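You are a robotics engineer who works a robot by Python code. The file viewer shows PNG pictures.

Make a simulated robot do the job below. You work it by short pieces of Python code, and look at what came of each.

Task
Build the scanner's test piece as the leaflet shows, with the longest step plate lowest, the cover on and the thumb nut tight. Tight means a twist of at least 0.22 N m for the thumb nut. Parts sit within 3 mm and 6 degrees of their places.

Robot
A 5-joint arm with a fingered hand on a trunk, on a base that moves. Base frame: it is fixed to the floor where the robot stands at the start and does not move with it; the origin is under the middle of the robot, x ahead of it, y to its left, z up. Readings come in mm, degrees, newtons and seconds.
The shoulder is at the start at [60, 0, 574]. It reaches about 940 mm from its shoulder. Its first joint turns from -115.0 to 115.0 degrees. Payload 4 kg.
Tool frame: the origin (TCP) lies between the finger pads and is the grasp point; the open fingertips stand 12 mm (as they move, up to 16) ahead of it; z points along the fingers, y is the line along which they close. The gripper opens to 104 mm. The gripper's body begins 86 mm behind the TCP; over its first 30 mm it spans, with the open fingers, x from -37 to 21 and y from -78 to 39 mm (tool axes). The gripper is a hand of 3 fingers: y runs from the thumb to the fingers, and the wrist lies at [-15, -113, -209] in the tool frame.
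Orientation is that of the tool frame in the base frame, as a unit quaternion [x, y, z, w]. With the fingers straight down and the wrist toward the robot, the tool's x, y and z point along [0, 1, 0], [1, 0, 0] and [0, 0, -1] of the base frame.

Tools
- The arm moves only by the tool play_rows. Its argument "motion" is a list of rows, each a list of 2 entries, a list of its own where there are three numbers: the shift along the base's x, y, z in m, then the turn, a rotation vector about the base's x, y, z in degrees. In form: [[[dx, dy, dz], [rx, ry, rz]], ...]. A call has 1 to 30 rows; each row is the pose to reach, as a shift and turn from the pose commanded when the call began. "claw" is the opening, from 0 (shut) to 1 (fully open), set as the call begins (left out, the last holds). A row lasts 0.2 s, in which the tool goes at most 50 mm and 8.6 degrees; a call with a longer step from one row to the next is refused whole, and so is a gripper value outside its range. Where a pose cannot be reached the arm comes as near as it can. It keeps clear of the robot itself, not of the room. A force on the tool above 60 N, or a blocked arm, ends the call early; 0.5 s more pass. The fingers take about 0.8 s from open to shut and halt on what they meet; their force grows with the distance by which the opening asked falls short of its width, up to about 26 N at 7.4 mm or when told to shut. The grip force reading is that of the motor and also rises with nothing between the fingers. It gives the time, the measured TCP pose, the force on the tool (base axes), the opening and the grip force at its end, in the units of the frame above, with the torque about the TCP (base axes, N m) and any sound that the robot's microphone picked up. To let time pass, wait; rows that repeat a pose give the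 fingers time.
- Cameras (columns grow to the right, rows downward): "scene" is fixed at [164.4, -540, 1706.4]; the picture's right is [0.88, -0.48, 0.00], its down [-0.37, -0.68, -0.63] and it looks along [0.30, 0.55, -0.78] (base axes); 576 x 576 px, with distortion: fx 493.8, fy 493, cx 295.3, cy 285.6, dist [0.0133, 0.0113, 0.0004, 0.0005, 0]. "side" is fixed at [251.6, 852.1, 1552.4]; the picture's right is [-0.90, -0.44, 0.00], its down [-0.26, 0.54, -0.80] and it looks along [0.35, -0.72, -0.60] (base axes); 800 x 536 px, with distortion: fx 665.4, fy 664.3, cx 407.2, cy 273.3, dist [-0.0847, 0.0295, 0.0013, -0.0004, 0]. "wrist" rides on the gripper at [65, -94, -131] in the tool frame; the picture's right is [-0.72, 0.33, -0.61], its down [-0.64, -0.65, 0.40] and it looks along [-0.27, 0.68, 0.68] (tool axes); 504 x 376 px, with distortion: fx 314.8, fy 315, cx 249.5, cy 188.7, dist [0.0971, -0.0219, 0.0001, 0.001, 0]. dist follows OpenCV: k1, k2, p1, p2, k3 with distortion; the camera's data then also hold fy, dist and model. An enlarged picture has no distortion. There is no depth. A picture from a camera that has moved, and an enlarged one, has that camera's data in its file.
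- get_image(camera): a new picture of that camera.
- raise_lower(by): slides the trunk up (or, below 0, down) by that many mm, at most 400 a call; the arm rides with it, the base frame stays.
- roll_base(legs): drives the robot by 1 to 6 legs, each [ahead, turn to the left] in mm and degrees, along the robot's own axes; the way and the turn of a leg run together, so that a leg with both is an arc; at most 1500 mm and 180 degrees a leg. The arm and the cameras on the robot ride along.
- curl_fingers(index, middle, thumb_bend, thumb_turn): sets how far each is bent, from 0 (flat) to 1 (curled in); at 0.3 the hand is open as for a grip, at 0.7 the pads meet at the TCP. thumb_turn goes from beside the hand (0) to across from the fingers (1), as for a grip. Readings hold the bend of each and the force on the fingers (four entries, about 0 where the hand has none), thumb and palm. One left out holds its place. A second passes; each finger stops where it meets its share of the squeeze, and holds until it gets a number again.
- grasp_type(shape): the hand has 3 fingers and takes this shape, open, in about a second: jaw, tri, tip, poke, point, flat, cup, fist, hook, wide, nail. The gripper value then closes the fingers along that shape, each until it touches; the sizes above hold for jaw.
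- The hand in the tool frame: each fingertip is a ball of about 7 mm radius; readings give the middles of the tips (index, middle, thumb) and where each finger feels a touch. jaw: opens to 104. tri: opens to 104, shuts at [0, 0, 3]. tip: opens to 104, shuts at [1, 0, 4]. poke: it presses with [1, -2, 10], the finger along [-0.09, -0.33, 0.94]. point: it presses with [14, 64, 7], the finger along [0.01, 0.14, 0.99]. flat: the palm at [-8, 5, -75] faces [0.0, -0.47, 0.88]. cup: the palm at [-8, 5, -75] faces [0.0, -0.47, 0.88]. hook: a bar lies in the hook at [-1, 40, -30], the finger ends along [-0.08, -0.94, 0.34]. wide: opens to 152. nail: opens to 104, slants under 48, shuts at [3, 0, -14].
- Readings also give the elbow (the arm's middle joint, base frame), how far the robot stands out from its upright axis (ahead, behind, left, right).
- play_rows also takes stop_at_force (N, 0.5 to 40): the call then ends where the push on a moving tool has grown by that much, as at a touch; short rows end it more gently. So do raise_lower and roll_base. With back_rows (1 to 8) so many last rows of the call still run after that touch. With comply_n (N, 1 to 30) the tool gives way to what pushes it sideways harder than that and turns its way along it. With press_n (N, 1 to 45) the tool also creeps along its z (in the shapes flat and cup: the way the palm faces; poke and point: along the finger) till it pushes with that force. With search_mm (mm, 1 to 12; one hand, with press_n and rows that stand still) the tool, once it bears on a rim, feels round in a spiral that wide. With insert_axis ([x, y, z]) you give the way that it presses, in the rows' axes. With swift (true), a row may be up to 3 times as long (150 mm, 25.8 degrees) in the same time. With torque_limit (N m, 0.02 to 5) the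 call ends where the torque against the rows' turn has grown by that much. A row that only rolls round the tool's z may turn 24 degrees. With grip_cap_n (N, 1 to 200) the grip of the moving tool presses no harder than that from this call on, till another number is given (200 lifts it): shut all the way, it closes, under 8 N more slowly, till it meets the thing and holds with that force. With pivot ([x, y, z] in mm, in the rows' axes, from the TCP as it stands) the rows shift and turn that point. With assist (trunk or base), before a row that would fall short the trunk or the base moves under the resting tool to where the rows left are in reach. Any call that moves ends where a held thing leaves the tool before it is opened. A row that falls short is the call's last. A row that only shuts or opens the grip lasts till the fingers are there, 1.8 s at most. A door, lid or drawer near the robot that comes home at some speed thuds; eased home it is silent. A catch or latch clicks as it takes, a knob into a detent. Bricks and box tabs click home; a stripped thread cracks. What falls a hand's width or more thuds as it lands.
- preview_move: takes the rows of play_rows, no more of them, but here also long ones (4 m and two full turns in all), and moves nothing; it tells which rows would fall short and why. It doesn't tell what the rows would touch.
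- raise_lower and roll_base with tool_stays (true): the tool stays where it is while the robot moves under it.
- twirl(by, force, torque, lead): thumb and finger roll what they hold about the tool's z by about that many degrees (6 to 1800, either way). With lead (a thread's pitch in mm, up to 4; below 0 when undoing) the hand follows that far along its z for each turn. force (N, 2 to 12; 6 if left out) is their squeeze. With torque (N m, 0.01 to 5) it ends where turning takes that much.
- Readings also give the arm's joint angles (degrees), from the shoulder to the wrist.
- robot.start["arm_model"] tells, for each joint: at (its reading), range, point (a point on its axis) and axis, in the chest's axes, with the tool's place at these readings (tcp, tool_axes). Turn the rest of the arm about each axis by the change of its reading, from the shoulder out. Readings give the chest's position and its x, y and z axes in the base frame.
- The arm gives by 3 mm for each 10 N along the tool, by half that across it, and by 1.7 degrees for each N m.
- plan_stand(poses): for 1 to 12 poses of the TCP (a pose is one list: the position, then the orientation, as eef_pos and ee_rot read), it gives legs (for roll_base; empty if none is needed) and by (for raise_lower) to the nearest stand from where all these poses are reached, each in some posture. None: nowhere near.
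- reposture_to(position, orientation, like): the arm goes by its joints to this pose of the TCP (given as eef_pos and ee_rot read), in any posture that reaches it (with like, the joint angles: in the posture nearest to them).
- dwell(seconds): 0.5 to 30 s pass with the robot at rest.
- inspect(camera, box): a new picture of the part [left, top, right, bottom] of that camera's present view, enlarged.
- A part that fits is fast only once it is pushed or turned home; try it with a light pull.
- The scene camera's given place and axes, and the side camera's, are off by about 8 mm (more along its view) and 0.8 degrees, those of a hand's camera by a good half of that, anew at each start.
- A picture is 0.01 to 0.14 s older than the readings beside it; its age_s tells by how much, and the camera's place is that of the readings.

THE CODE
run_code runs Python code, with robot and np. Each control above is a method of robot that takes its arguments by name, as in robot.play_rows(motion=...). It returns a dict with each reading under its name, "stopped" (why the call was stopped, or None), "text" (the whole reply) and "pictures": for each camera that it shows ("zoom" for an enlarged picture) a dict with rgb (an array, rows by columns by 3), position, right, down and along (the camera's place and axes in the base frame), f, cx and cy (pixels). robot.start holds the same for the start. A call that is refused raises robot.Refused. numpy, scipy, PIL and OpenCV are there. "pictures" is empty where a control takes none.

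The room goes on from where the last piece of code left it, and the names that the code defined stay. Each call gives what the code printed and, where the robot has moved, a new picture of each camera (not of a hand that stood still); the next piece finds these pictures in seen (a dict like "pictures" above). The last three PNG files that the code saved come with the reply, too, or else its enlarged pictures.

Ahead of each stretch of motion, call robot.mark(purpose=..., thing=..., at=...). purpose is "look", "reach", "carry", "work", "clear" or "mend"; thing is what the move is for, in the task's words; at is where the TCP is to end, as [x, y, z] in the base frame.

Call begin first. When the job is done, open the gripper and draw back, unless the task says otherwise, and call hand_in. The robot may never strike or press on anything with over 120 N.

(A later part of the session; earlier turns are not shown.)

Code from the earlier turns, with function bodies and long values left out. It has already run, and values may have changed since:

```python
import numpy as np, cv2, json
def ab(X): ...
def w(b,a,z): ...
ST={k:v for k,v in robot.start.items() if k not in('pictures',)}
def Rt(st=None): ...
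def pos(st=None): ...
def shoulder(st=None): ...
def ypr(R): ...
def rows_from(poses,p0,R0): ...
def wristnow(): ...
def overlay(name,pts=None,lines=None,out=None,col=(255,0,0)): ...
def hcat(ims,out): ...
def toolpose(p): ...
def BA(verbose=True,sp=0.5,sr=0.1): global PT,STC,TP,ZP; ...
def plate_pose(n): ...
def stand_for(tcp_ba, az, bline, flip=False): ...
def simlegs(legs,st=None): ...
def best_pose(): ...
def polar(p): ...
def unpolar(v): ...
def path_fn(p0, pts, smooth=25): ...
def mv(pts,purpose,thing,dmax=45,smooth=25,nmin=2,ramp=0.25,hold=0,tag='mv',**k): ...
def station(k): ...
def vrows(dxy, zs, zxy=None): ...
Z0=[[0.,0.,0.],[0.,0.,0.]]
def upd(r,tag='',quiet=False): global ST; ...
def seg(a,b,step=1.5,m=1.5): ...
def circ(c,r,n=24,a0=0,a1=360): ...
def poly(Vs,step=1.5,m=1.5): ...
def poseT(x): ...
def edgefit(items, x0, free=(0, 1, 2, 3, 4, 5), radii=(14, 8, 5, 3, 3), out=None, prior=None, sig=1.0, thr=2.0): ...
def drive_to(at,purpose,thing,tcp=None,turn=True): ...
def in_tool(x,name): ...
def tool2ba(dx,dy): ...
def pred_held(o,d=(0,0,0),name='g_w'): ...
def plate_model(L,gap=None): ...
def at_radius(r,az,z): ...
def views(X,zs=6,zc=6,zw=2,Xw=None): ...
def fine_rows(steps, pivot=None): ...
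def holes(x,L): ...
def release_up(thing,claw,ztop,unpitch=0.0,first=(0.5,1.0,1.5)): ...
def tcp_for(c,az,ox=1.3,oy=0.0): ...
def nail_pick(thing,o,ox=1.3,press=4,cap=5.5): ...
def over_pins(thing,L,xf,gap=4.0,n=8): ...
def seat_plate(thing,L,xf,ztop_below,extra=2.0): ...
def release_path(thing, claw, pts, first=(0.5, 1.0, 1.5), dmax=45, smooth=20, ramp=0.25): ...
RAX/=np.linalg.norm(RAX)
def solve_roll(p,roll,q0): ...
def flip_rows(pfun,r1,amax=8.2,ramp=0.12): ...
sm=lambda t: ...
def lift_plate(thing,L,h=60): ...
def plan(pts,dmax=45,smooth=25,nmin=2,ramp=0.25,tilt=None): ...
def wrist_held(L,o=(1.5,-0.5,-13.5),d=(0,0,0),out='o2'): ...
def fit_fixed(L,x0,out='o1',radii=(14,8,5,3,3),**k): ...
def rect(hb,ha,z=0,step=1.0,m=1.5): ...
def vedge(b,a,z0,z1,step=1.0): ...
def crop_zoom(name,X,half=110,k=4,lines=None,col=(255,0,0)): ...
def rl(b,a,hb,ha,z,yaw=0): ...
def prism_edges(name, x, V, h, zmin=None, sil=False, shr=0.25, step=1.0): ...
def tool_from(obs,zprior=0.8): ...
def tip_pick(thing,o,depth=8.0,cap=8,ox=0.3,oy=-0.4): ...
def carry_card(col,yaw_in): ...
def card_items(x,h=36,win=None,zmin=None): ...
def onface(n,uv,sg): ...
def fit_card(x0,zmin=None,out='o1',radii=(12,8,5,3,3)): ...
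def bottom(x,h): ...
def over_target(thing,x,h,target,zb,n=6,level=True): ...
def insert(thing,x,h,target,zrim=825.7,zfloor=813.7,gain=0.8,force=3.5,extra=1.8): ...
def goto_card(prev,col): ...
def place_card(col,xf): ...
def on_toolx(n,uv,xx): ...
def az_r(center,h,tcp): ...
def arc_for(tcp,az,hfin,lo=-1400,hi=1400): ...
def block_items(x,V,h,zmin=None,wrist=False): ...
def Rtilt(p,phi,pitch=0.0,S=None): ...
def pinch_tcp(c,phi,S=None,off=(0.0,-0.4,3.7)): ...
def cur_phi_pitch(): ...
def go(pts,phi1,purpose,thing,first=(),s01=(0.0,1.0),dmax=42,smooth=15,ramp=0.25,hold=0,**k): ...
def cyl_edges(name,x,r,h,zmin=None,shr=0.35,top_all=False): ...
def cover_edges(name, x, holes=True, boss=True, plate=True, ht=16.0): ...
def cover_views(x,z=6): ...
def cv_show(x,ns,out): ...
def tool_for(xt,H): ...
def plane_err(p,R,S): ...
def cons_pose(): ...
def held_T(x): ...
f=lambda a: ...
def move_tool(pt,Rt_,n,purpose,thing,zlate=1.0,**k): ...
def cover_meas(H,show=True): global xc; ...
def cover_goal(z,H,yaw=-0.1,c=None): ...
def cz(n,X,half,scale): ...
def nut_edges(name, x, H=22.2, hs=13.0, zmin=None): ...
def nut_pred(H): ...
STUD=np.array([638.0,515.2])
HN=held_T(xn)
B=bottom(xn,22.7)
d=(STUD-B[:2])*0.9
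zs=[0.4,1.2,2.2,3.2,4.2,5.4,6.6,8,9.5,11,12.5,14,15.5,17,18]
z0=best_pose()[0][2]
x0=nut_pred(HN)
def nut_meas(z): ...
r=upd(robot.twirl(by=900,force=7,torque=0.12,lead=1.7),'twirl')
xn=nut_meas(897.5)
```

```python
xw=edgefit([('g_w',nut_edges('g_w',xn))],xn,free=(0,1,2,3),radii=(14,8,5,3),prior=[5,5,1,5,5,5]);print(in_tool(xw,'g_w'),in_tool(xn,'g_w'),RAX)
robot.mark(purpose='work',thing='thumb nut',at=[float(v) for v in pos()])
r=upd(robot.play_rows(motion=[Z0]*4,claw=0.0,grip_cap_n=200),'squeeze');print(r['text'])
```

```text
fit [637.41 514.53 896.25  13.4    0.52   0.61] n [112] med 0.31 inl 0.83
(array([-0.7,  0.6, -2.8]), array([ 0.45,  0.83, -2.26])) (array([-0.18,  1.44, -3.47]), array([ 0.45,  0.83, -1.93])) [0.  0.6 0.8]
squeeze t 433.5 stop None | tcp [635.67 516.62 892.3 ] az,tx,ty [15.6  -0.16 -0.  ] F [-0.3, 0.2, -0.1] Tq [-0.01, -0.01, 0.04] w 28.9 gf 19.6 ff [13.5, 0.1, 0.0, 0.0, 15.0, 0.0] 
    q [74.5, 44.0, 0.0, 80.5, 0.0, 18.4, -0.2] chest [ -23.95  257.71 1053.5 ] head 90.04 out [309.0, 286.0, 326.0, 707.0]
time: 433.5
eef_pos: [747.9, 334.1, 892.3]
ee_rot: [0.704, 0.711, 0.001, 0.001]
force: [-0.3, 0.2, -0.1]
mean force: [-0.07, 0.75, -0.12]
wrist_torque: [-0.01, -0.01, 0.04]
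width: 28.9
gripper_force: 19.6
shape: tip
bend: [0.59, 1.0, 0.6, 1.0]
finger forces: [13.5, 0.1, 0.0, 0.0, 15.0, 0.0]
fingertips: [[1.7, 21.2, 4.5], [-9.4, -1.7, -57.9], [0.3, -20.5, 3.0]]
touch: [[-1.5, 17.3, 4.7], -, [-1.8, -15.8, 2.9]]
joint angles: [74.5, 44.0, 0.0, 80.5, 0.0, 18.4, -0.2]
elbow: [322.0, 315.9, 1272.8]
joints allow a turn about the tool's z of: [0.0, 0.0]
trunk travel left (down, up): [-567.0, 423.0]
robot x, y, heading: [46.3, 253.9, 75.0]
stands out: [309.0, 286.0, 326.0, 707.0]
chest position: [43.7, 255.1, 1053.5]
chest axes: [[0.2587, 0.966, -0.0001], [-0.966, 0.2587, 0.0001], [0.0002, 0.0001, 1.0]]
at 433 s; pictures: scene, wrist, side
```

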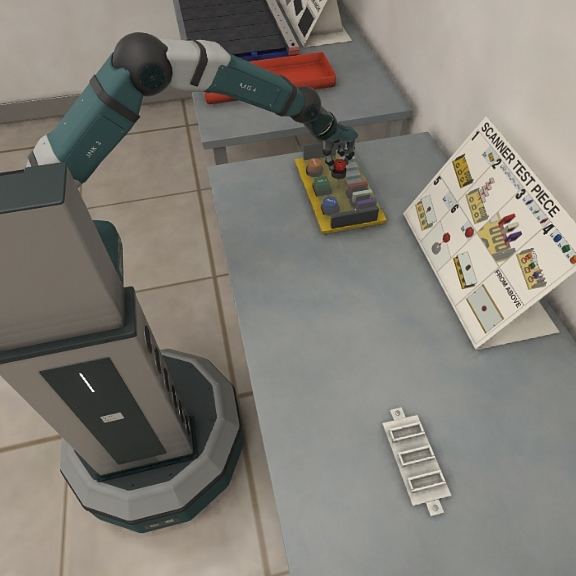

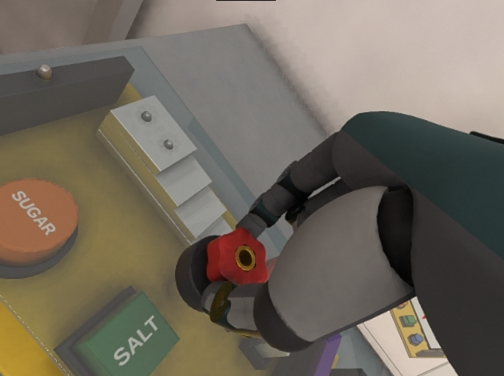

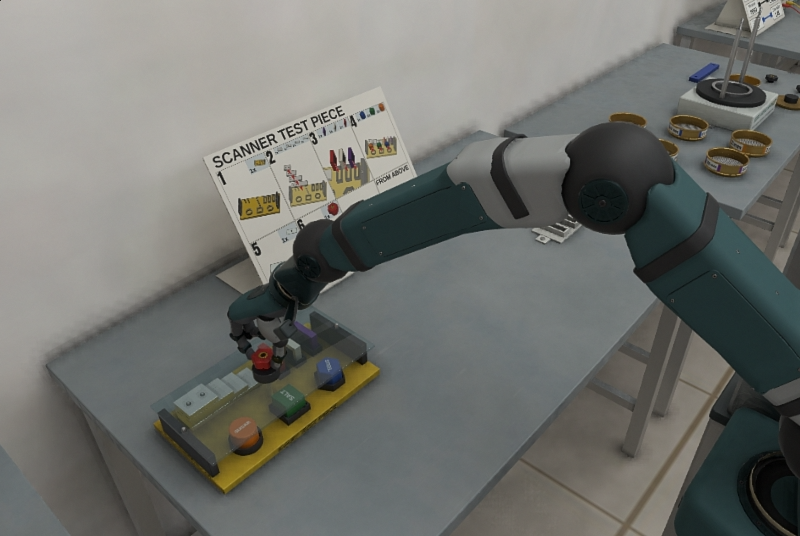

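```python
def nut_turn(phi1,n,limit,off=(0.0,0.3,3.7),hold=0,purpose='work',**k):
    p0,R0=best_pose();ph0,pt0=cur_phi_pitch();S=shoulder();Rs=Rtilt(p0,ph0,pt0)[0];c=p0+Rs@np.array(off);ps=[]
    for i in range(1,n+1):
        ph=ph0+(phi1-ph0)*i/n;p=p0.copy()
        for _ in range(4): R,th=Rtilt(p,ph,pt0,S);p=c-R@np.array(off)
        ps.append((p,R))
    rows=rows_from(ps,p0,Rs);rows+=[rows[-1]]*hold
    robot.mark(purpose=purpose,thing='thumb nut',at=[float(v) for v in ps[-1][0]])
    if limit: k['torque_limit']=limit
    r=upd(robot.play_rows(motion=rows,**k),'turn');print('phi',cur_phi_pitch(),'F(ba)',ab(np.array(ST['force'])),'Tq(ba)',ab(np.array(ST['wrist_torque'])),ST['fingertips'],ST.get('touch'),r.get('sound'));return r
r=nut_turn(12,8,0.26)
y0=xn[3];xn=nut_meas(897);print('nut yaw',y0,xn[3])
```

```text
turn t 435.4 stop None | tcp [636.15 518.3  891.7 ] az,tx,ty [-0.1  -0.18 11.57] F [0.6, 5.7, -0.6] Tq [0.0, -0.07, 0.11] w 25.4 gf 25.7 ff [22.4, 0.0, 0.0, 0.0, 19.7, 0.0] 
    q [75.2, 43.0, 0.0, 83.9, 0.0, 14.4, 18.8] chest [ -24.03  258.   1053.5 ] head 90.05 out [313.0, 286.0, 326.0, 706.0]
phi (np.float64(11.618778587595791), np.float64(-0.1999137516228979)) F(ba) [-0.9   5.66 -0.6 ] Tq(ba) [ 0.02 -0.07  0.11] [[3.2, 19.2, 3.9], [-8.4, -2.3, -58.3], [0.0, -18.6, 2.1]] [[1.1, 15.5, 3.0], None, [-1.8, -14.2, 2.2]] None
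fit [638.03 515.32 896.84  10.37   0.05   0.29] n [113, 134] med 0.32 inl 0.87
bottom [637.92 515.32 874.14]
nut yaw 13.730885275676831 10.373989987708004
at 435 s; pictures: scene, wrist, side, f.png
```

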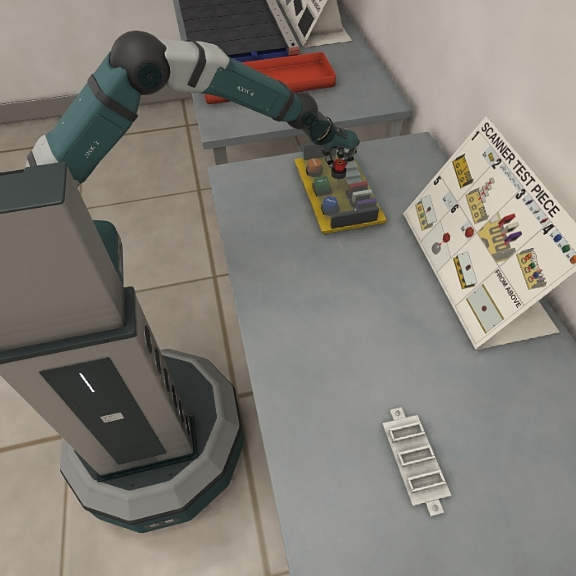

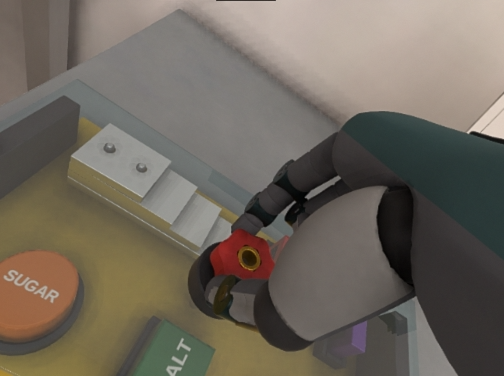

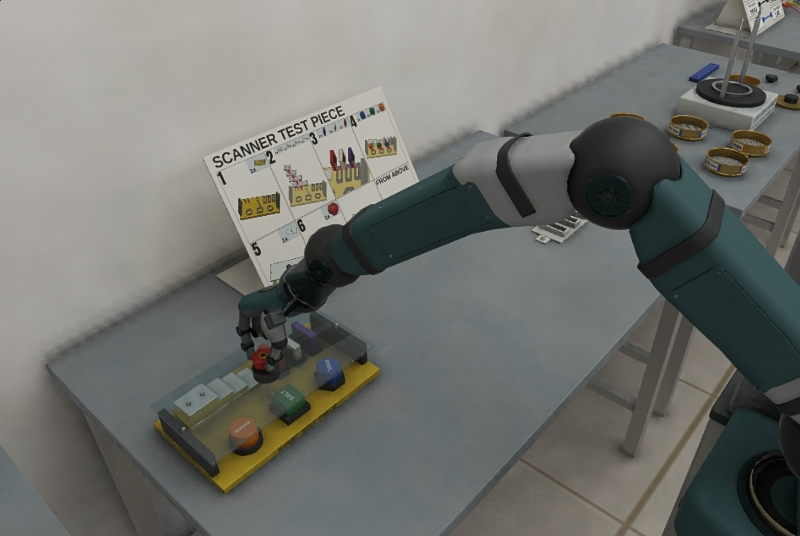

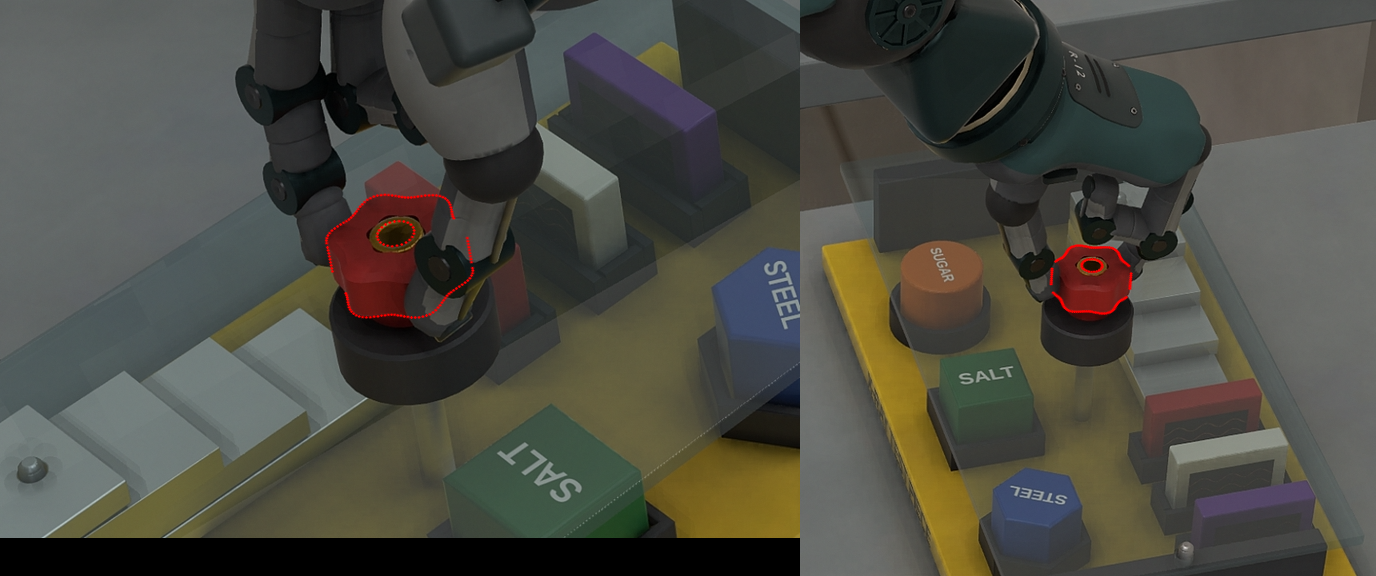

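```python
xw=edgefit([('g_w',nut_edges('g_w',xn))],xn,free=(0,1,2,3),radii=(14,8,5,3),prior=[5,5,1,5,5,5],out='f');print(in_tool(xw,'g_w'),in_tool(xn,'g_w'))
for i in range(2):
    r=upd(robot.dwell(seconds=0.5),'dwell');print(ST.get('mean force'),ST['fingertips'],ST.get('touch'))
print(r['text'])
```

```text
fit [638.47 514.21 895.39  10.28   0.05   0.29] n [101] med 0.5 inl 0.76
(array([-2.24,  0.91, -4.44]), array([-11.59,   1.56,  10.24])) (array([-0.86,  0.48, -5.64]), array([-11.59,   1.57,  10.33]))
dwell t 435.9 stop None | tcp [636.21 518.11 891.7 ] az,tx,ty [-0.1  -0.18 11.57] F [1.8, 7.3, 0.3] Tq [-0.03, 0.0, 0.1] w 25.4 gf 26.0 ff [22.9, 0.0, 0.0, 0.0, 20.0, 0.0] 
    q [75.2, 42.9, 0.0, 83.9, 0.0, 14.4, 18.9] chest [ -22.14  257.15 1053.2 ] head 90.04 out [313.0, 286.0, 326.0, 706.0]
[1.43, 6.93, -0.1] [[3.2, 19.2, 3.9], [-8.4, -2.3, -58.3], [0.0, -18.6, 2.1]] [[1.1, 15.1, 3.1], None, [-2.1, -14.3, 1.2]]
dwell t 436.4 stop None | tcp [636.14 517.99 891.7 ] az,tx,ty [-0.1  -0.18 11.57] F [1.2, 6.2, 0.5] Tq [0.01, -0.02, 0.18] w 25.5 gf 26.1 ff [23.3, 0.0, 0.0, 0.1, 19.9, 0.1] 
    q [75.2, 42.9, 0.0, 83.9, 0.0, 14.4, 18.9] chest [ -22.12  257.06 1053.2 ] head 90.04 out [313.0, 286.0, 326.0, 706.0]
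[1.36, 6.99, 0.16] [[3.2, 19.2, 3.9], [-8.4, -2.3, -58.3], [0.0, -18.6, 2.1]] [[0.2, 16.2, 2.7], None, [-0.6, -14.2, 2.3]]
time: 436.4
eef_pos: [748.7, 335.3, 891.7]
ee_rot: [0.79, 0.605, 0.081, -0.06]
force: [1.2, 6.2, 0.5]
mean force: [1.36, 6.99, 0.16]
wrist_torque: [0.01, -0.02, 0.18]
width: 25.5
gripper_force: 26.1
shape: tip
bend: [0.61, 1.0, 0.61, 1.0]
finger forces: [23.3, 0.0, 0.0, 0.1, 19.9, 0.1]
fingertips: [[3.2, 19.2, 3.9], [-8.4, -2.3, -58.3], [0.0, -18.6, 2.1]]
touch: [[0.2, 16.2, 2.7], -, [-0.6, -14.2, 2.3]]
joint angles: [75.2, 42.9, 0.0, 83.9, 0.0, 14.4, 18.9]
elbow: [315.6, 312.5, 1278.3]
trunk travel left (down, up): [-567.0, 423.0]
robot x, y, heading: [46.3, 253.9, 75.0]
stands out: [313.0, 286.0, 326.0, 706.0]
chest position: [45.3, 254.0, 1053.2]
chest axes: [[0.2587, 0.966, -0.0006], [-0.966, 0.2587, 0.0001], [0.0002, 0.0006, 1.0]]
at 436 s; pictures: scene, wrist, side, f.png
```

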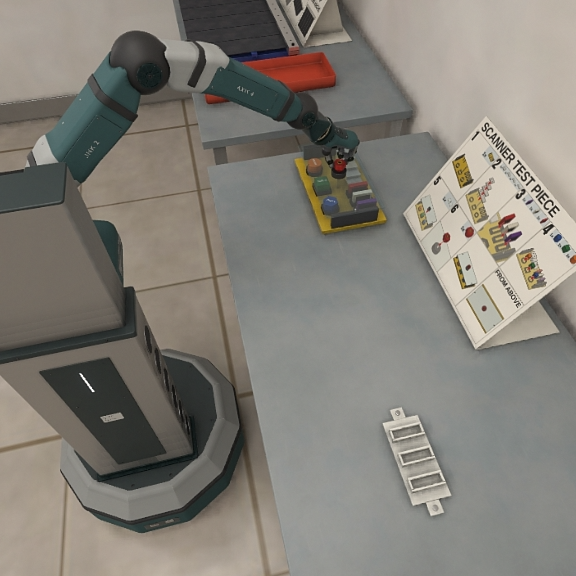

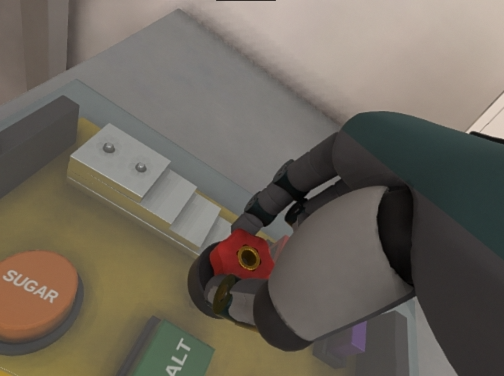

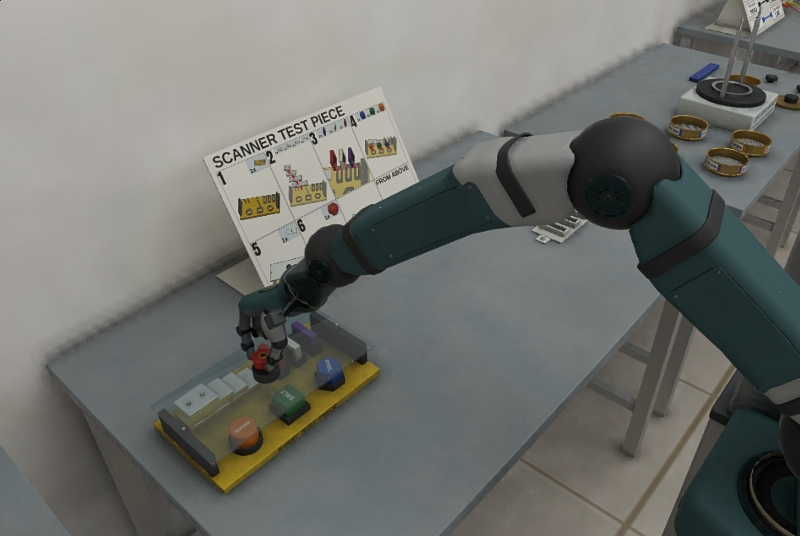

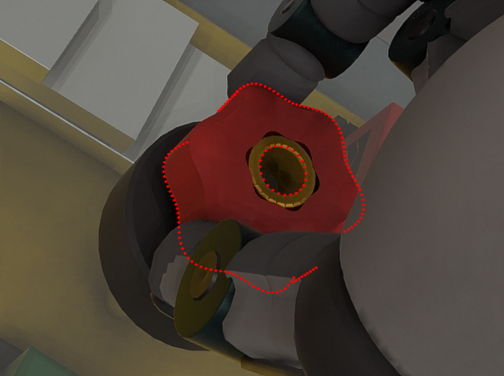

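```python
def nut_turn(phi1,n,limit,off=(0.0,0.3,3.7),shift=(0,0,0),hold=0,purpose='work',**k):
    p0,R0=best_pose();ph0,pt0=cur_phi_pitch();S=shoulder();Rs=Rtilt(p0,ph0,pt0)[0];c=p0+Rs@np.array(off);ps=[]
    for i in range(1,n+1):
        ph=ph0+(phi1-ph0)*i/n;p=p0.copy()
        for _ in range(4): R,th=Rtilt(p,ph,pt0,S);p=c+w(*shift)*i/n-R@np.array(off)
        ps.append((p,R))
    rows=rows_from(ps,p0,Rs);rows+=[rows[-1]]*hold
    robot.mark(purpose=purpose,thing='thumb nut',at=[float(v) for v in ps[-1][0]])
    if limit: k['torque_limit']=limit
    r=upd(robot.play_rows(motion=rows,**k),'turn');print('phi',cur_phi_pitch(),'F(ba)',ab(np.array(ST['force'])),'Tq(ba)',ab(np.array(ST['wrist_torque'])),ST['fingertips'],ST.get('touch'),r.get('sound'));return r
def tq(n=3):
    T=[ST['wrist_torque']];F=[]
    for i in range(n):
        r=upd(robot.dwell(seconds=0.5),'dwell',True);T.append(r['wrist_torque']);F.append(r['mean force'])
    print('Tz',[t[2] for t in T],'mean T',ab(np.mean(T,0)),'F',ab(np.mean(F,0)),ST['fingertips'],ST['finger forces']);return np.mean(T,0)
def nut_state():
    global xn
    y0=xn[3];views(w(*STUD,885),zw=3)
    xn=edgefit([(n,nut_edges(n,xn)) for n in('g_s','g_c')],xn,radii=(8,5,3),prior=[1,1,1,20,1,1]);print('nut yaw',y0,'->',xn[3])
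    xw=edgefit([('g_w',nut_edges('g_w',xn))],xn,free=(0,1,2,3),radii=(14,8,5,3),prior=[5,5,1,5,5,5]);y=xw.copy();y[2]-=7.5;print('centre at tips',in_tool(y,'g_w'))
    edgefit([(n,nut_edges(n,xn)) for n in('g_s','g_c','g_w')],xn,free=(3,),radii=(3,),out='f')
r=nut_turn(21,8,0.15,shift=(0,-1.2,0));tq(2);nut_state()
```

```text
turn t 439.0 stop stopped in row 7: the torque grew by the amount asked; the commanded pose is now the measured one | tcp [636.59 521.32 890.9 ] az,tx,ty [-8.29 -0.56 18.65] F [3.2, 1.9, -0.6] Tq [-0.02, -0.05, 0.23] w 24.8 gf 26.1 ff [21.0, 0.1, 0.0, 0.0, 17.6, 0.1] 
    q [75.4, 42.0, 0.0, 87.5, 0.0, 9.2, 29.1] chest [ -21.82  256.72 1053.2 ] head 89.99 out [312.0, 286.0, 326.0, 705.0]
phi (np.float64(18.751064100824298), np.float64(-0.5370629109033528)) F(ba) [ 2.6   2.66 -0.6 ] Tq(ba) [-0.01 -0.05  0.23] [[3.2, 19.2, 3.9], [-8.4, -2.3, -58.3], [2.5, -16.0, 2.3]] [[1.2, 16.4, 2.8], None, [1.9, -11.3, 2.0]] None
Tz [0.23, 0.28, 0.3] mean T [-0.02 -0.06  0.27] F [ 2.36  2.2  -0.46] [[3.2, 17.6, 3.6], [-8.4, -2.3, -58.3], [2.5, -16.0, 2.3]] [22.8, 0.0, 0.1, 0.1, 17.9, 0.0]
fit [638.09 515.39 896.78   9.12  -0.62   0.52] n [121, 139] med 0.37 inl 0.74
nut yaw 10.373989987708004 -> 9.115657108027435
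fit [637.75 514.3  897.17   9.65  -0.62   0.52] n [89] med 0.42 inl 0.72
centre at tips (array([-5.64,  1.07,  0.51]), array([-19.34,   3.87,  17.46]))
fit [638.09 515.39 896.78   9.16  -0.62   0.52] n [121, 138, 56] med 0.47 inl 0.65
at 440 s; pictures: scene, wrist, side, f.png
```

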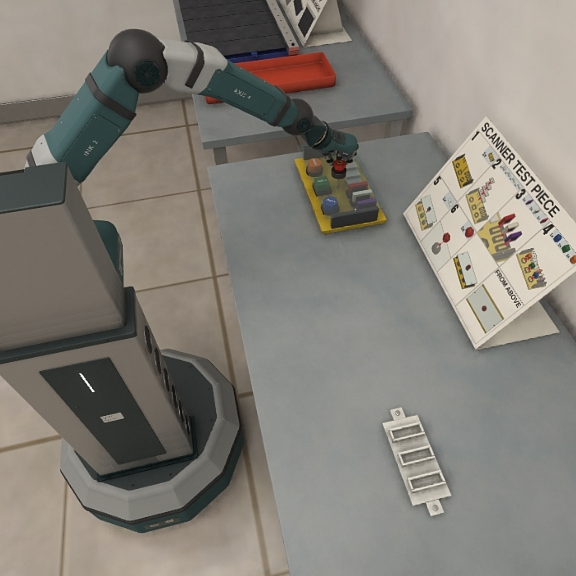

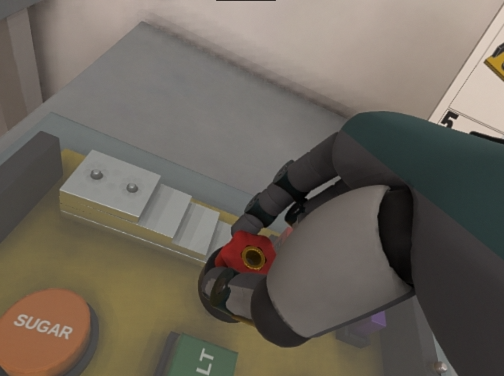

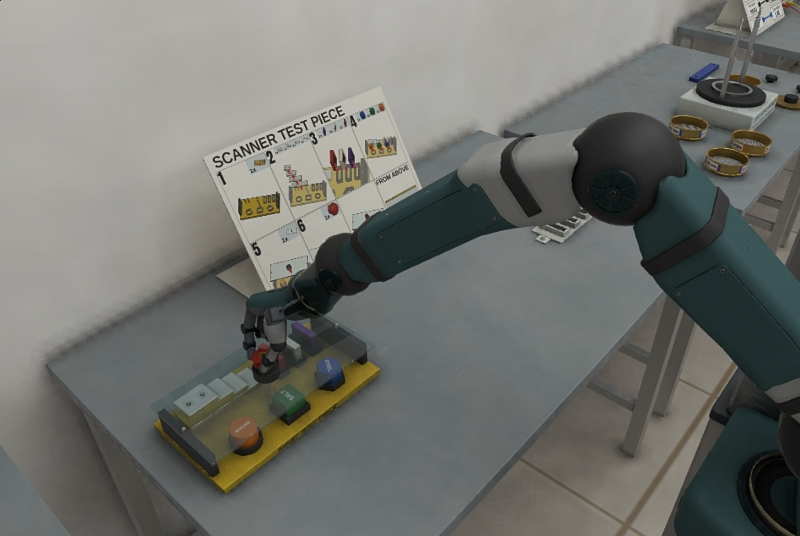

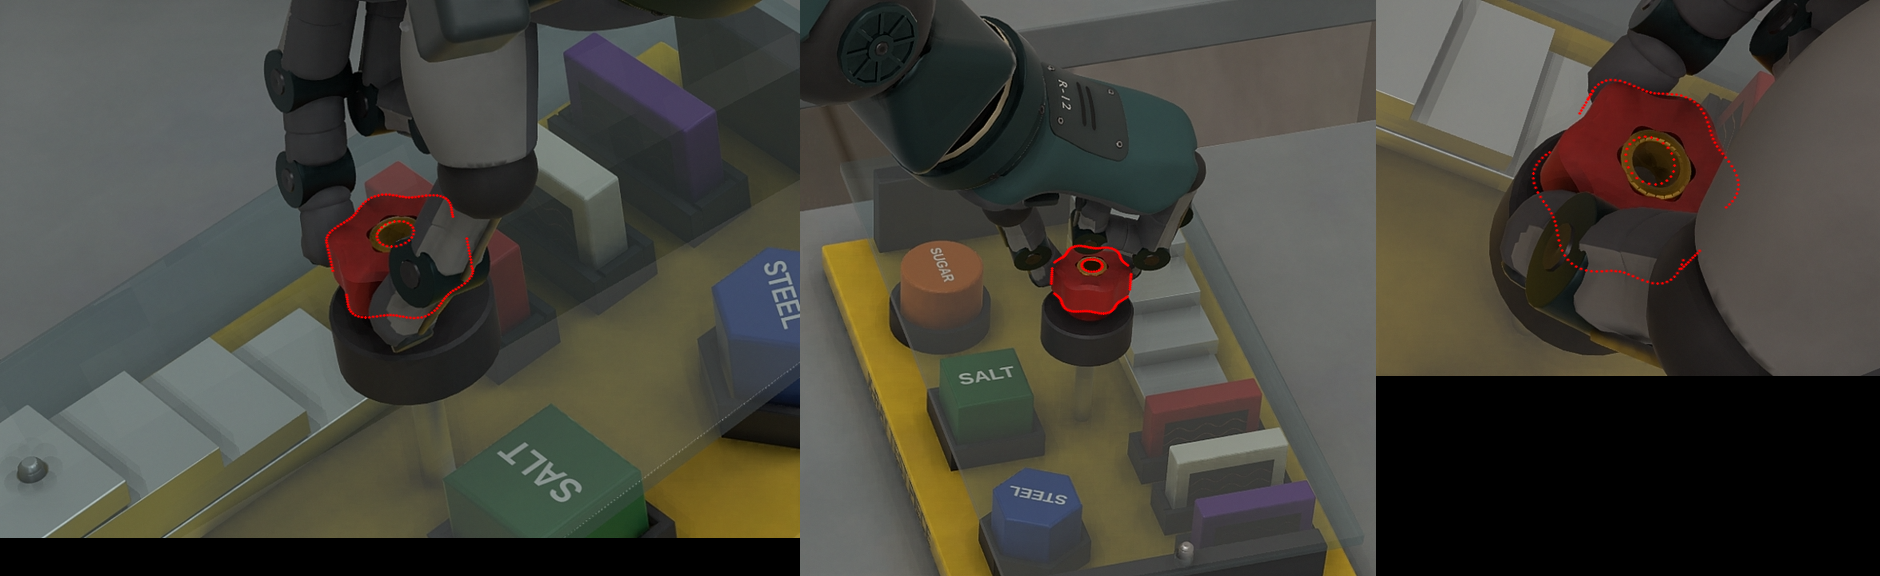

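```python
yaw=np.radians(ypr(Rt())[0]);ex=np.array([-np.sin(yaw),np.cos(yaw)]);ey=np.array([np.cos(yaw),np.sin(yaw)])
d=-7.0*ex+0.6*ey;print(d)
rows=fine_rows([(0,0,0,0),(d[0]*0.1,d[1]*0.1,0.1,0),(d[0]*0.45,d[1]*0.45,0.4,0),(d[0]*0.85,d[1]*0.85,0.7,0),(d[0],d[1],0.8,0)])
robot.mark(purpose='reach',thing='thumb nut',at=[float(v) for v in pos()+np.array(rows[-1][0])*1000])
upd(robot.play_rows(motion=rows,claw=0.41),'recentre');print(ST['fingertips'],ST.get('touch'))
nut_state()
```

```text
[-0.42 -7.01]
recentre t 443.3 stop None | tcp [636.21 512.31 893.3 ] az,tx,ty [-8.94 -0.38 18.97] F [-0.8, 0.2, 0.5] Tq [0.01, 0.0, 0.0] w 45.1 gf 0.2 ff [0.1, 0.0, 0.0, 0.1, 0.1, 0.0] 
    q [76.1, 41.5, 0.0, 88.2, 0.0, 9.0, 29.2] chest [ -22.65  257.12 1053.8 ] head 90.04 out [304.0, 286.0, 326.0, 711.0]
[[-0.3, 29.2, 4.0], [-8.5, -3.0, -47.0], [0.5, -29.9, 3.1]] None
fit [638.11 515.25 897.03   9.91   0.15   0.71] n [131, 133] med 0.31 inl 0.86
nut yaw 9.115657108027435 -> 9.906319077389371
fit [637.93 513.9  896.45   9.7    0.15   0.71] n [143] med 0.41 inl 0.85
centre at tips (array([2.43, 0.45, 5.1 ]), array([-18.55,   4.25,  18.29]))
fit [638.11 515.25 897.03   9.92   0.15   0.71] n [128, 133, 56] med 0.39 inl 0.74
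at 443 s; pictures: scene, wrist, side, f.png
```

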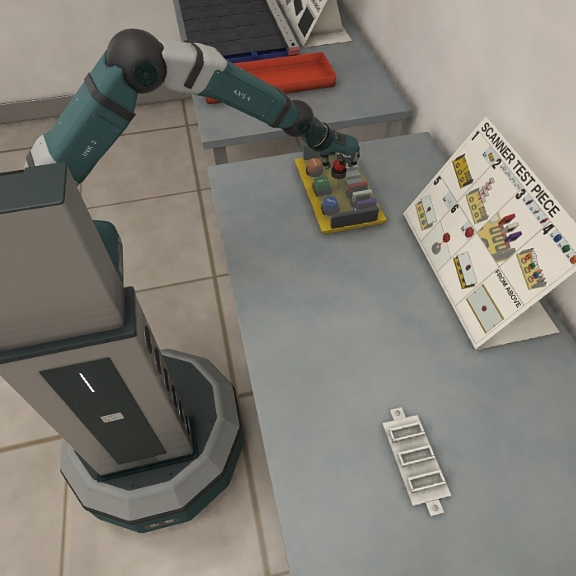

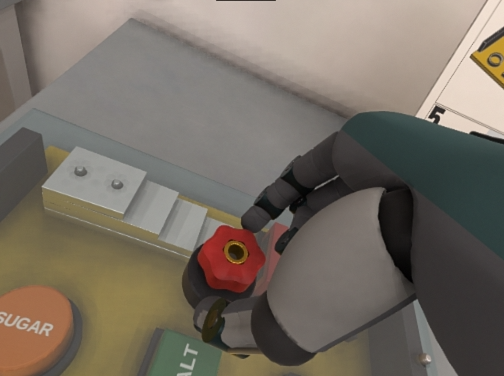

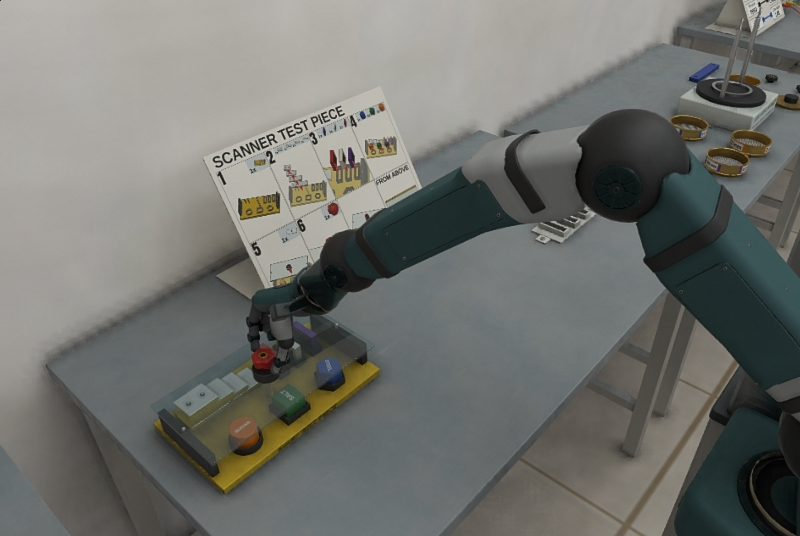

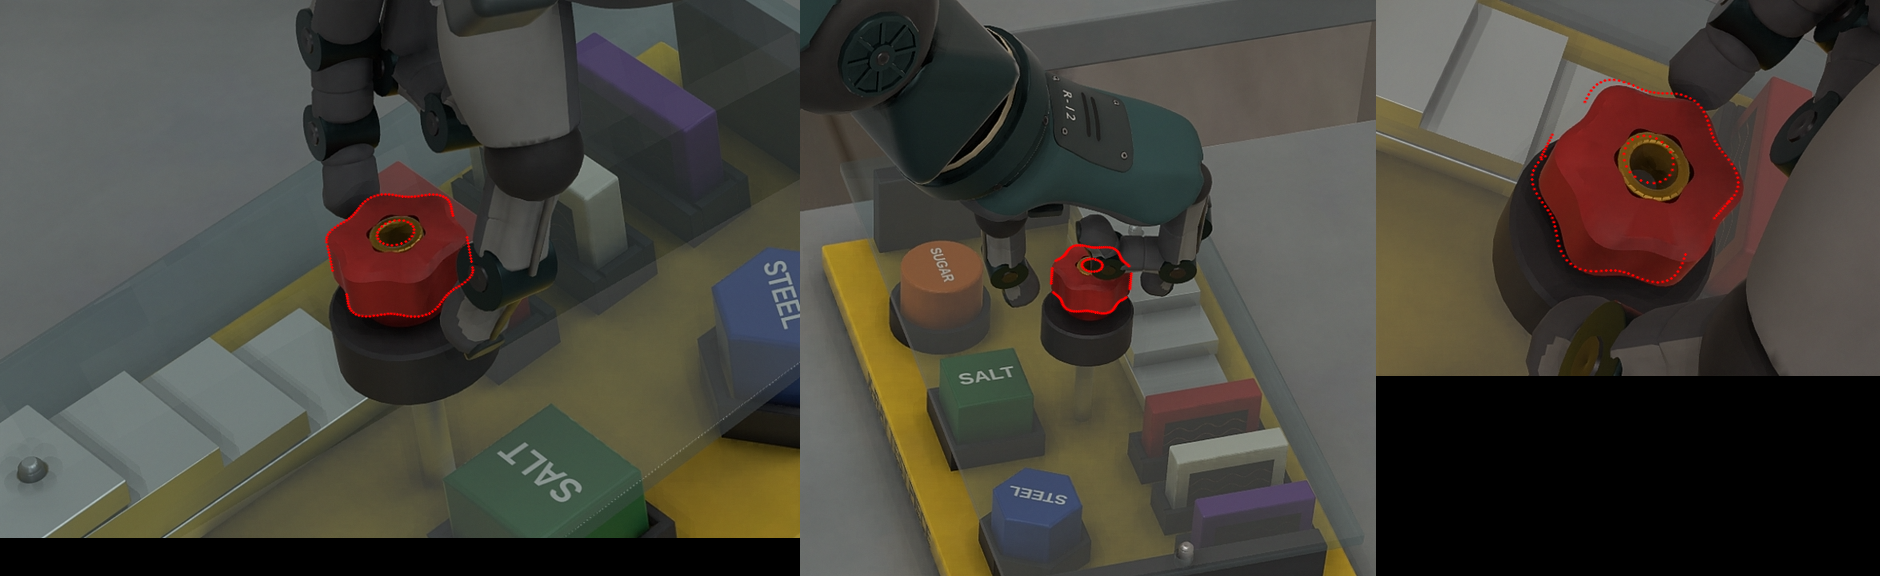

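```python
robot.mark(purpose='work',thing='thumb nut',at=[float(v) for v in pos()])
upd(robot.play_rows(motion=[Z0]*9,claw=0.0,grip_cap_n=200),'squeeze');print(ST['fingertips'],ST.get('touch'),ab(np.array(ST['mean force'])))
nut_state()
```

```text
squeeze t 447.1 stop None | tcp [636.34 511.83 893.3 ] az,tx,ty [-9.08 -0.62 18.95] F [3.0, -2.0, 0.4] Tq [0.0, 0.0, -0.06] w 23.5 gf 26.0 ff [25.1, 0.1, 0.0, 0.0, 22.1, 0.0] 
    q [76.1, 41.4, 0.0, 88.4, 0.0, 8.8, 29.2] chest [ -22.24  257.13 1053.8 ] head 90.03 out [304.0, 286.0, 326.0, 705.0]
[[0.5, 19.1, 4.0], [-7.5, -2.0, -59.3], [1.8, -19.3, 2.4]] [[0.4, 15.1, 4.1], None, [0.3, -14.9, 2.1]] [1.02 0.01 0.01]
fit [638.07 515.24 896.9    9.79   0.28   0.68] n [116, 112] med 0.38 inl 0.85
nut yaw 9.906319077389371 -> 9.788155557906345
fit [638.07 513.86 896.26   9.49   0.28   0.68] n [120] med 0.48 inl 0.83
centre at tips (array([2.8 , 0.39, 5.38]), array([-18.49,   4.27,  18.15]))
fit [638.07 515.24 896.9   10.12   0.28   0.68] n [116, 111, 54] med 0.45 inl 0.71
at 447 s; pictures: scene, wrist, side, f.png
```

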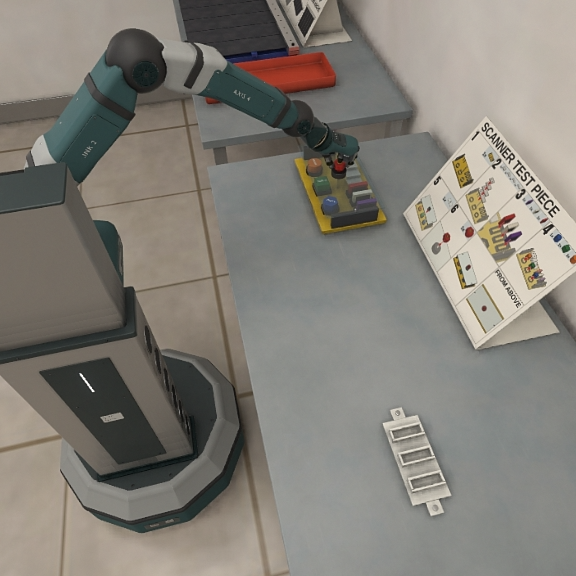

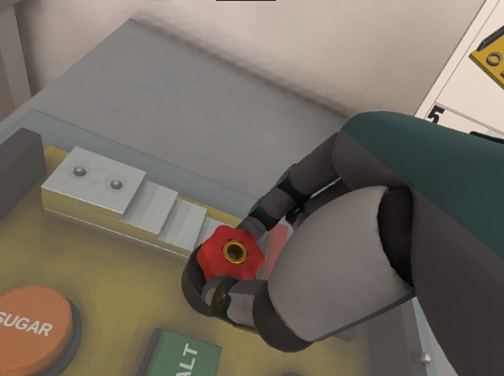

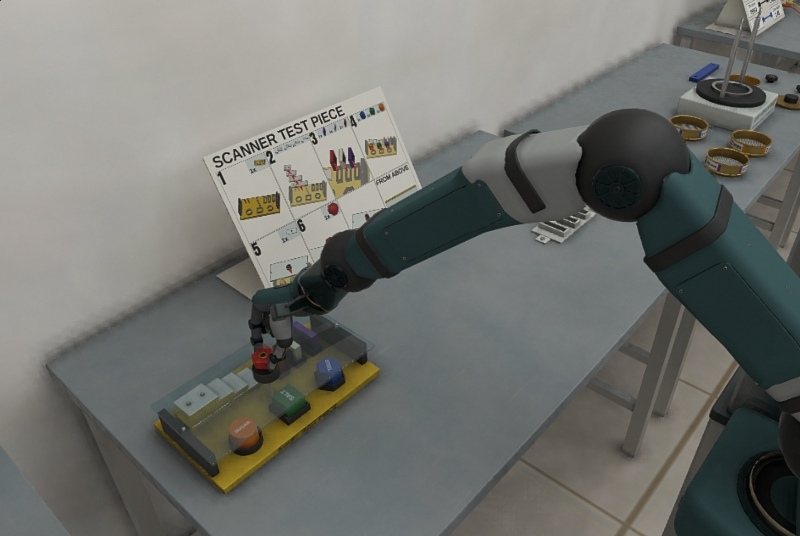

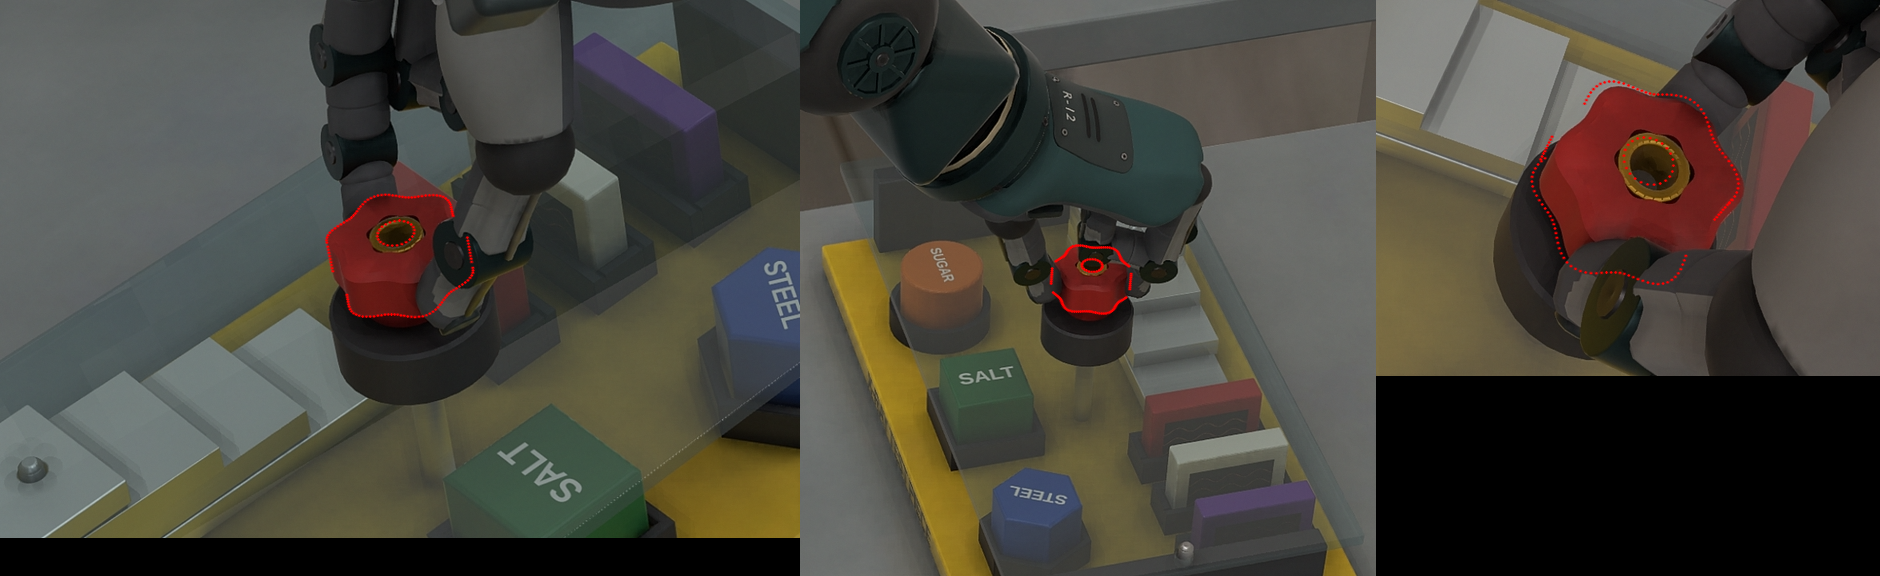

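```python
r=nut_turn(31,10,0.31,off=(1.0,0.3,3.5),shift=(0,0.4,0));tq(2);nut_state()
```

```text
turn t 449.4 stop None | tcp [635.92 513.37 893.1 ] az,tx,ty [-20.17  -0.5   30.69] F [2.8, -3.8, -0.3] Tq [0.0, 0.08, 0.05] w 22.5 gf 25.9 ff [26.6, 0.0, 0.0, 0.0, 22.2, 0.0] 
    q [76.4, 40.1, 0.0, 94.9, 0.0, -2.1, 44.2] chest [ -22.29  256.91 1053.8 ] head 90.03 out [294.0, 286.0, 326.0, 700.0]
phi (np.float64(30.705191783172474), np.float64(-0.5367595355936344)) F(ba) [ 3.69 -2.94 -0.3 ] Tq(ba) [-0.02  0.08  0.05] [[1.1, 20.3, 3.7], [-7.5, -2.0, -59.3], [-2.4, -17.5, 2.0]] [[1.2, 15.8, 4.3], None, [-2.7, -12.9, 1.8]] None
Tz [0.05, 0.1, 0.12] mean T [-0.03  0.07  0.09] F [ 3.78 -3.52  0.05] [[1.1, 20.3, 3.7], [-7.5, -2.0, -59.3], [-2.3, -18.1, 2.7]] [27.2, 0.0, 0.0, 0.0, 22.2, 0.0]
fit [637.96 515.27 896.95   9.89   0.24   0.45] n [120, 74] med 0.34 inl 0.84
nut yaw 9.788155557906345 -> 9.890687518790699
fit [638.6  515.19 897.81   9.56   0.24   0.45] n [107] med 0.47 inl 0.82
centre at tips (array([1.04, 1.11, 5.38]), array([-29.73,   8.96,  28.61]))
fit [637.96 515.27 896.95  10.27   0.24   0.45] n [120, 73, 60] med 0.41 inl 0.75
at 450 s; pictures: scene, wrist, side, f.png
```

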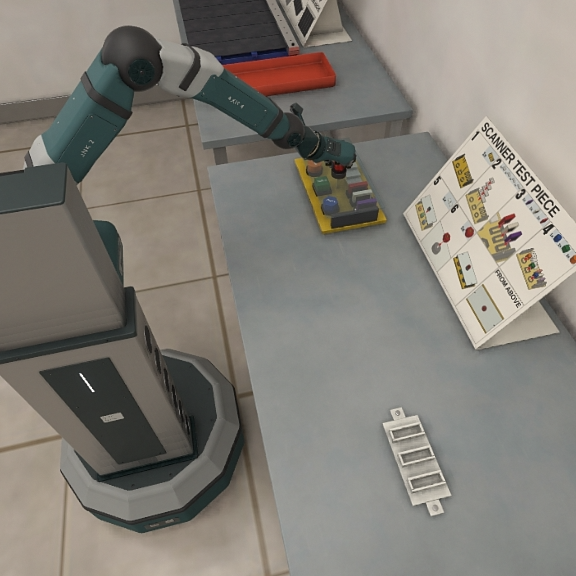

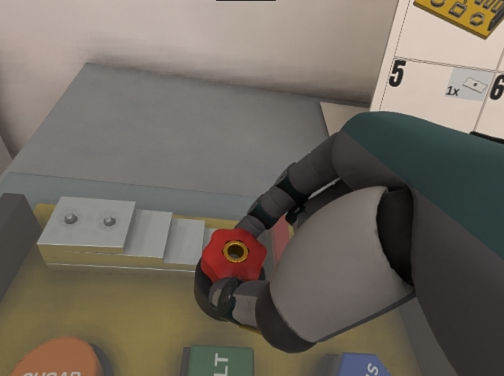

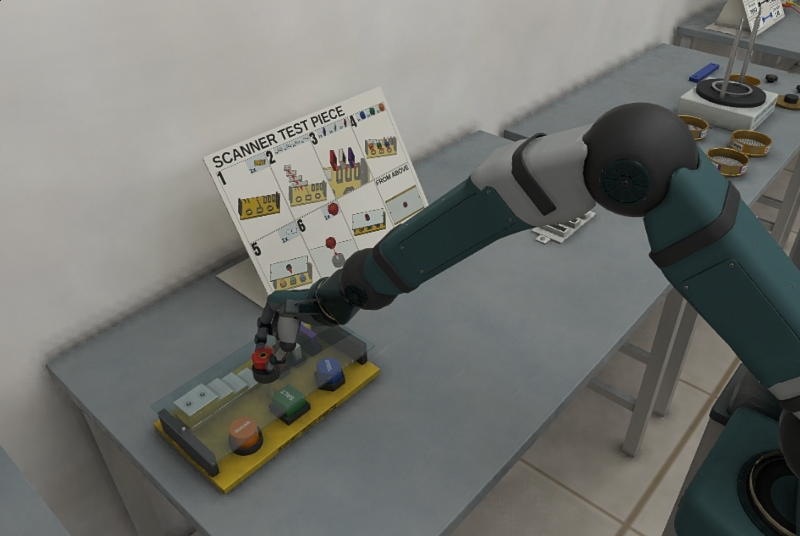

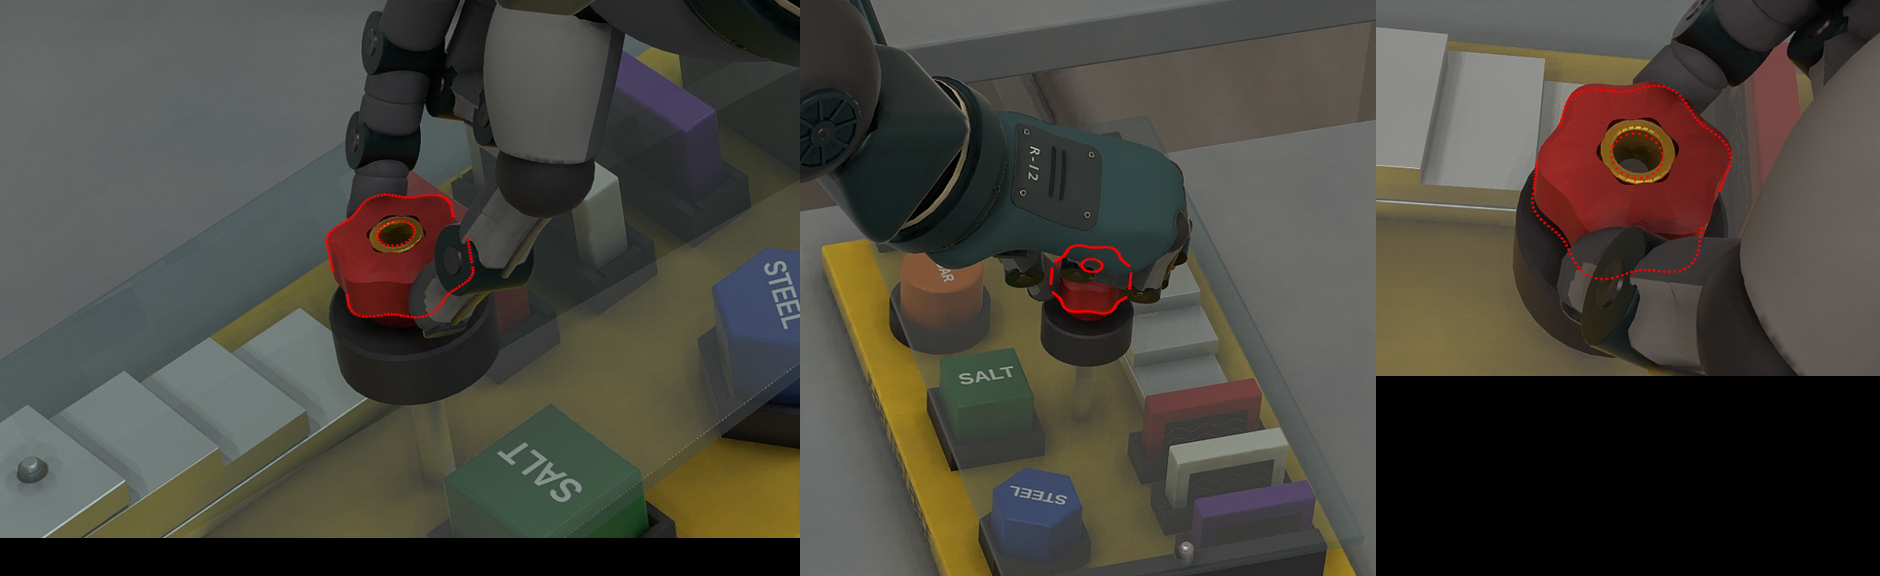

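```python
p0,R0=best_pose();ph0,pt0=cur_phi_pitch();Rs=Rtilt(p0,ph0,pt0)[0]
ps=[(p0,Rtilt(p0,ph,pt0)[0]) for ph in(35,40,45,50)];print([round(Rtilt(p0,ph,pt0)[1],1) for ph in(ph0,35,40,45,50)])
print(robot.preview_move(motion=rows_from(ps,p0,Rs))['text'][:400])
r=nut_turn(44,11,0.17,off=(0.0,0.5,3.7),shift=(0.9,-0.4,0));tq(2);nut_state()
```

```text
[-20.2, -23.5, -26.7, -29.5, -31.9]
every row is in reach
fingertips at the last pose, as now bent (base frame): [[762.0, 318.0, 891.0], [708.0, 297.0, 924.0], [734.0, 344.0, 890.0]]
turn t 454.5 stop None | tcp [634.87 514.23 892.7 ] az,tx,ty [-28.76  -0.56  43.79] F [1.9, -7.9, 0.0] Tq [-0.15, -0.03, 0.32] w 22.6 gf 26.2 ff [29.4, 0.0, 0.0, 0.0, 23.2, 0.0] 
    q [76.5, 40.3, 0.0, 101.8, 0.0, -17.4, 57.4] chest [ -23.25  256.65 1054.1 ] head 90.03 out [286.0, 286.0, 326.0, 693.0]
phi (np.float64(43.84099716949715), np.float64(-0.6397338218370019)) F(ba) [ 3.88 -7.14  0.  ] Tq(ba) [-0.14 -0.07  0.32] [[1.2, 20.9, 4.0], [-7.5, -2.0, -59.3], [0.1, -17.9, 1.7]] [[1.6, 17.4, 4.0], None, [0.6, -12.3, 1.5]] None
Tz [0.32, 0.31, 0.3] mean T [-0.11 -0.05  0.31] F [ 3.89 -6.77 -0.2 ] [[1.2, 20.9, 4.0], [-7.5, -2.0, -59.3], [0.9, -17.3, 2.1]] [29.4, 0.0, 0.0, 0.0, 23.2, 0.0]
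fit [635.5  516.75 899.33   8.08   0.24   0.01] n [129, 17] med 0.52 inl 0.68
nut yaw 9.890687518790699 -> 8.084200810169065
fit [635.78 514.62 900.08   9.22   0.24   0.01] n [93] med 0.75 inl 0.56
centre at tips (array([1.66, 0.02, 2.9 ]), array([-41.81,  15.26,  35.75]))
fit [635.5  516.75 899.33   8.16   0.24   0.01] n [129, 17, 43] med 0.63 inl 0.6
at 456 s; pictures: scene, wrist, side, f.png
```

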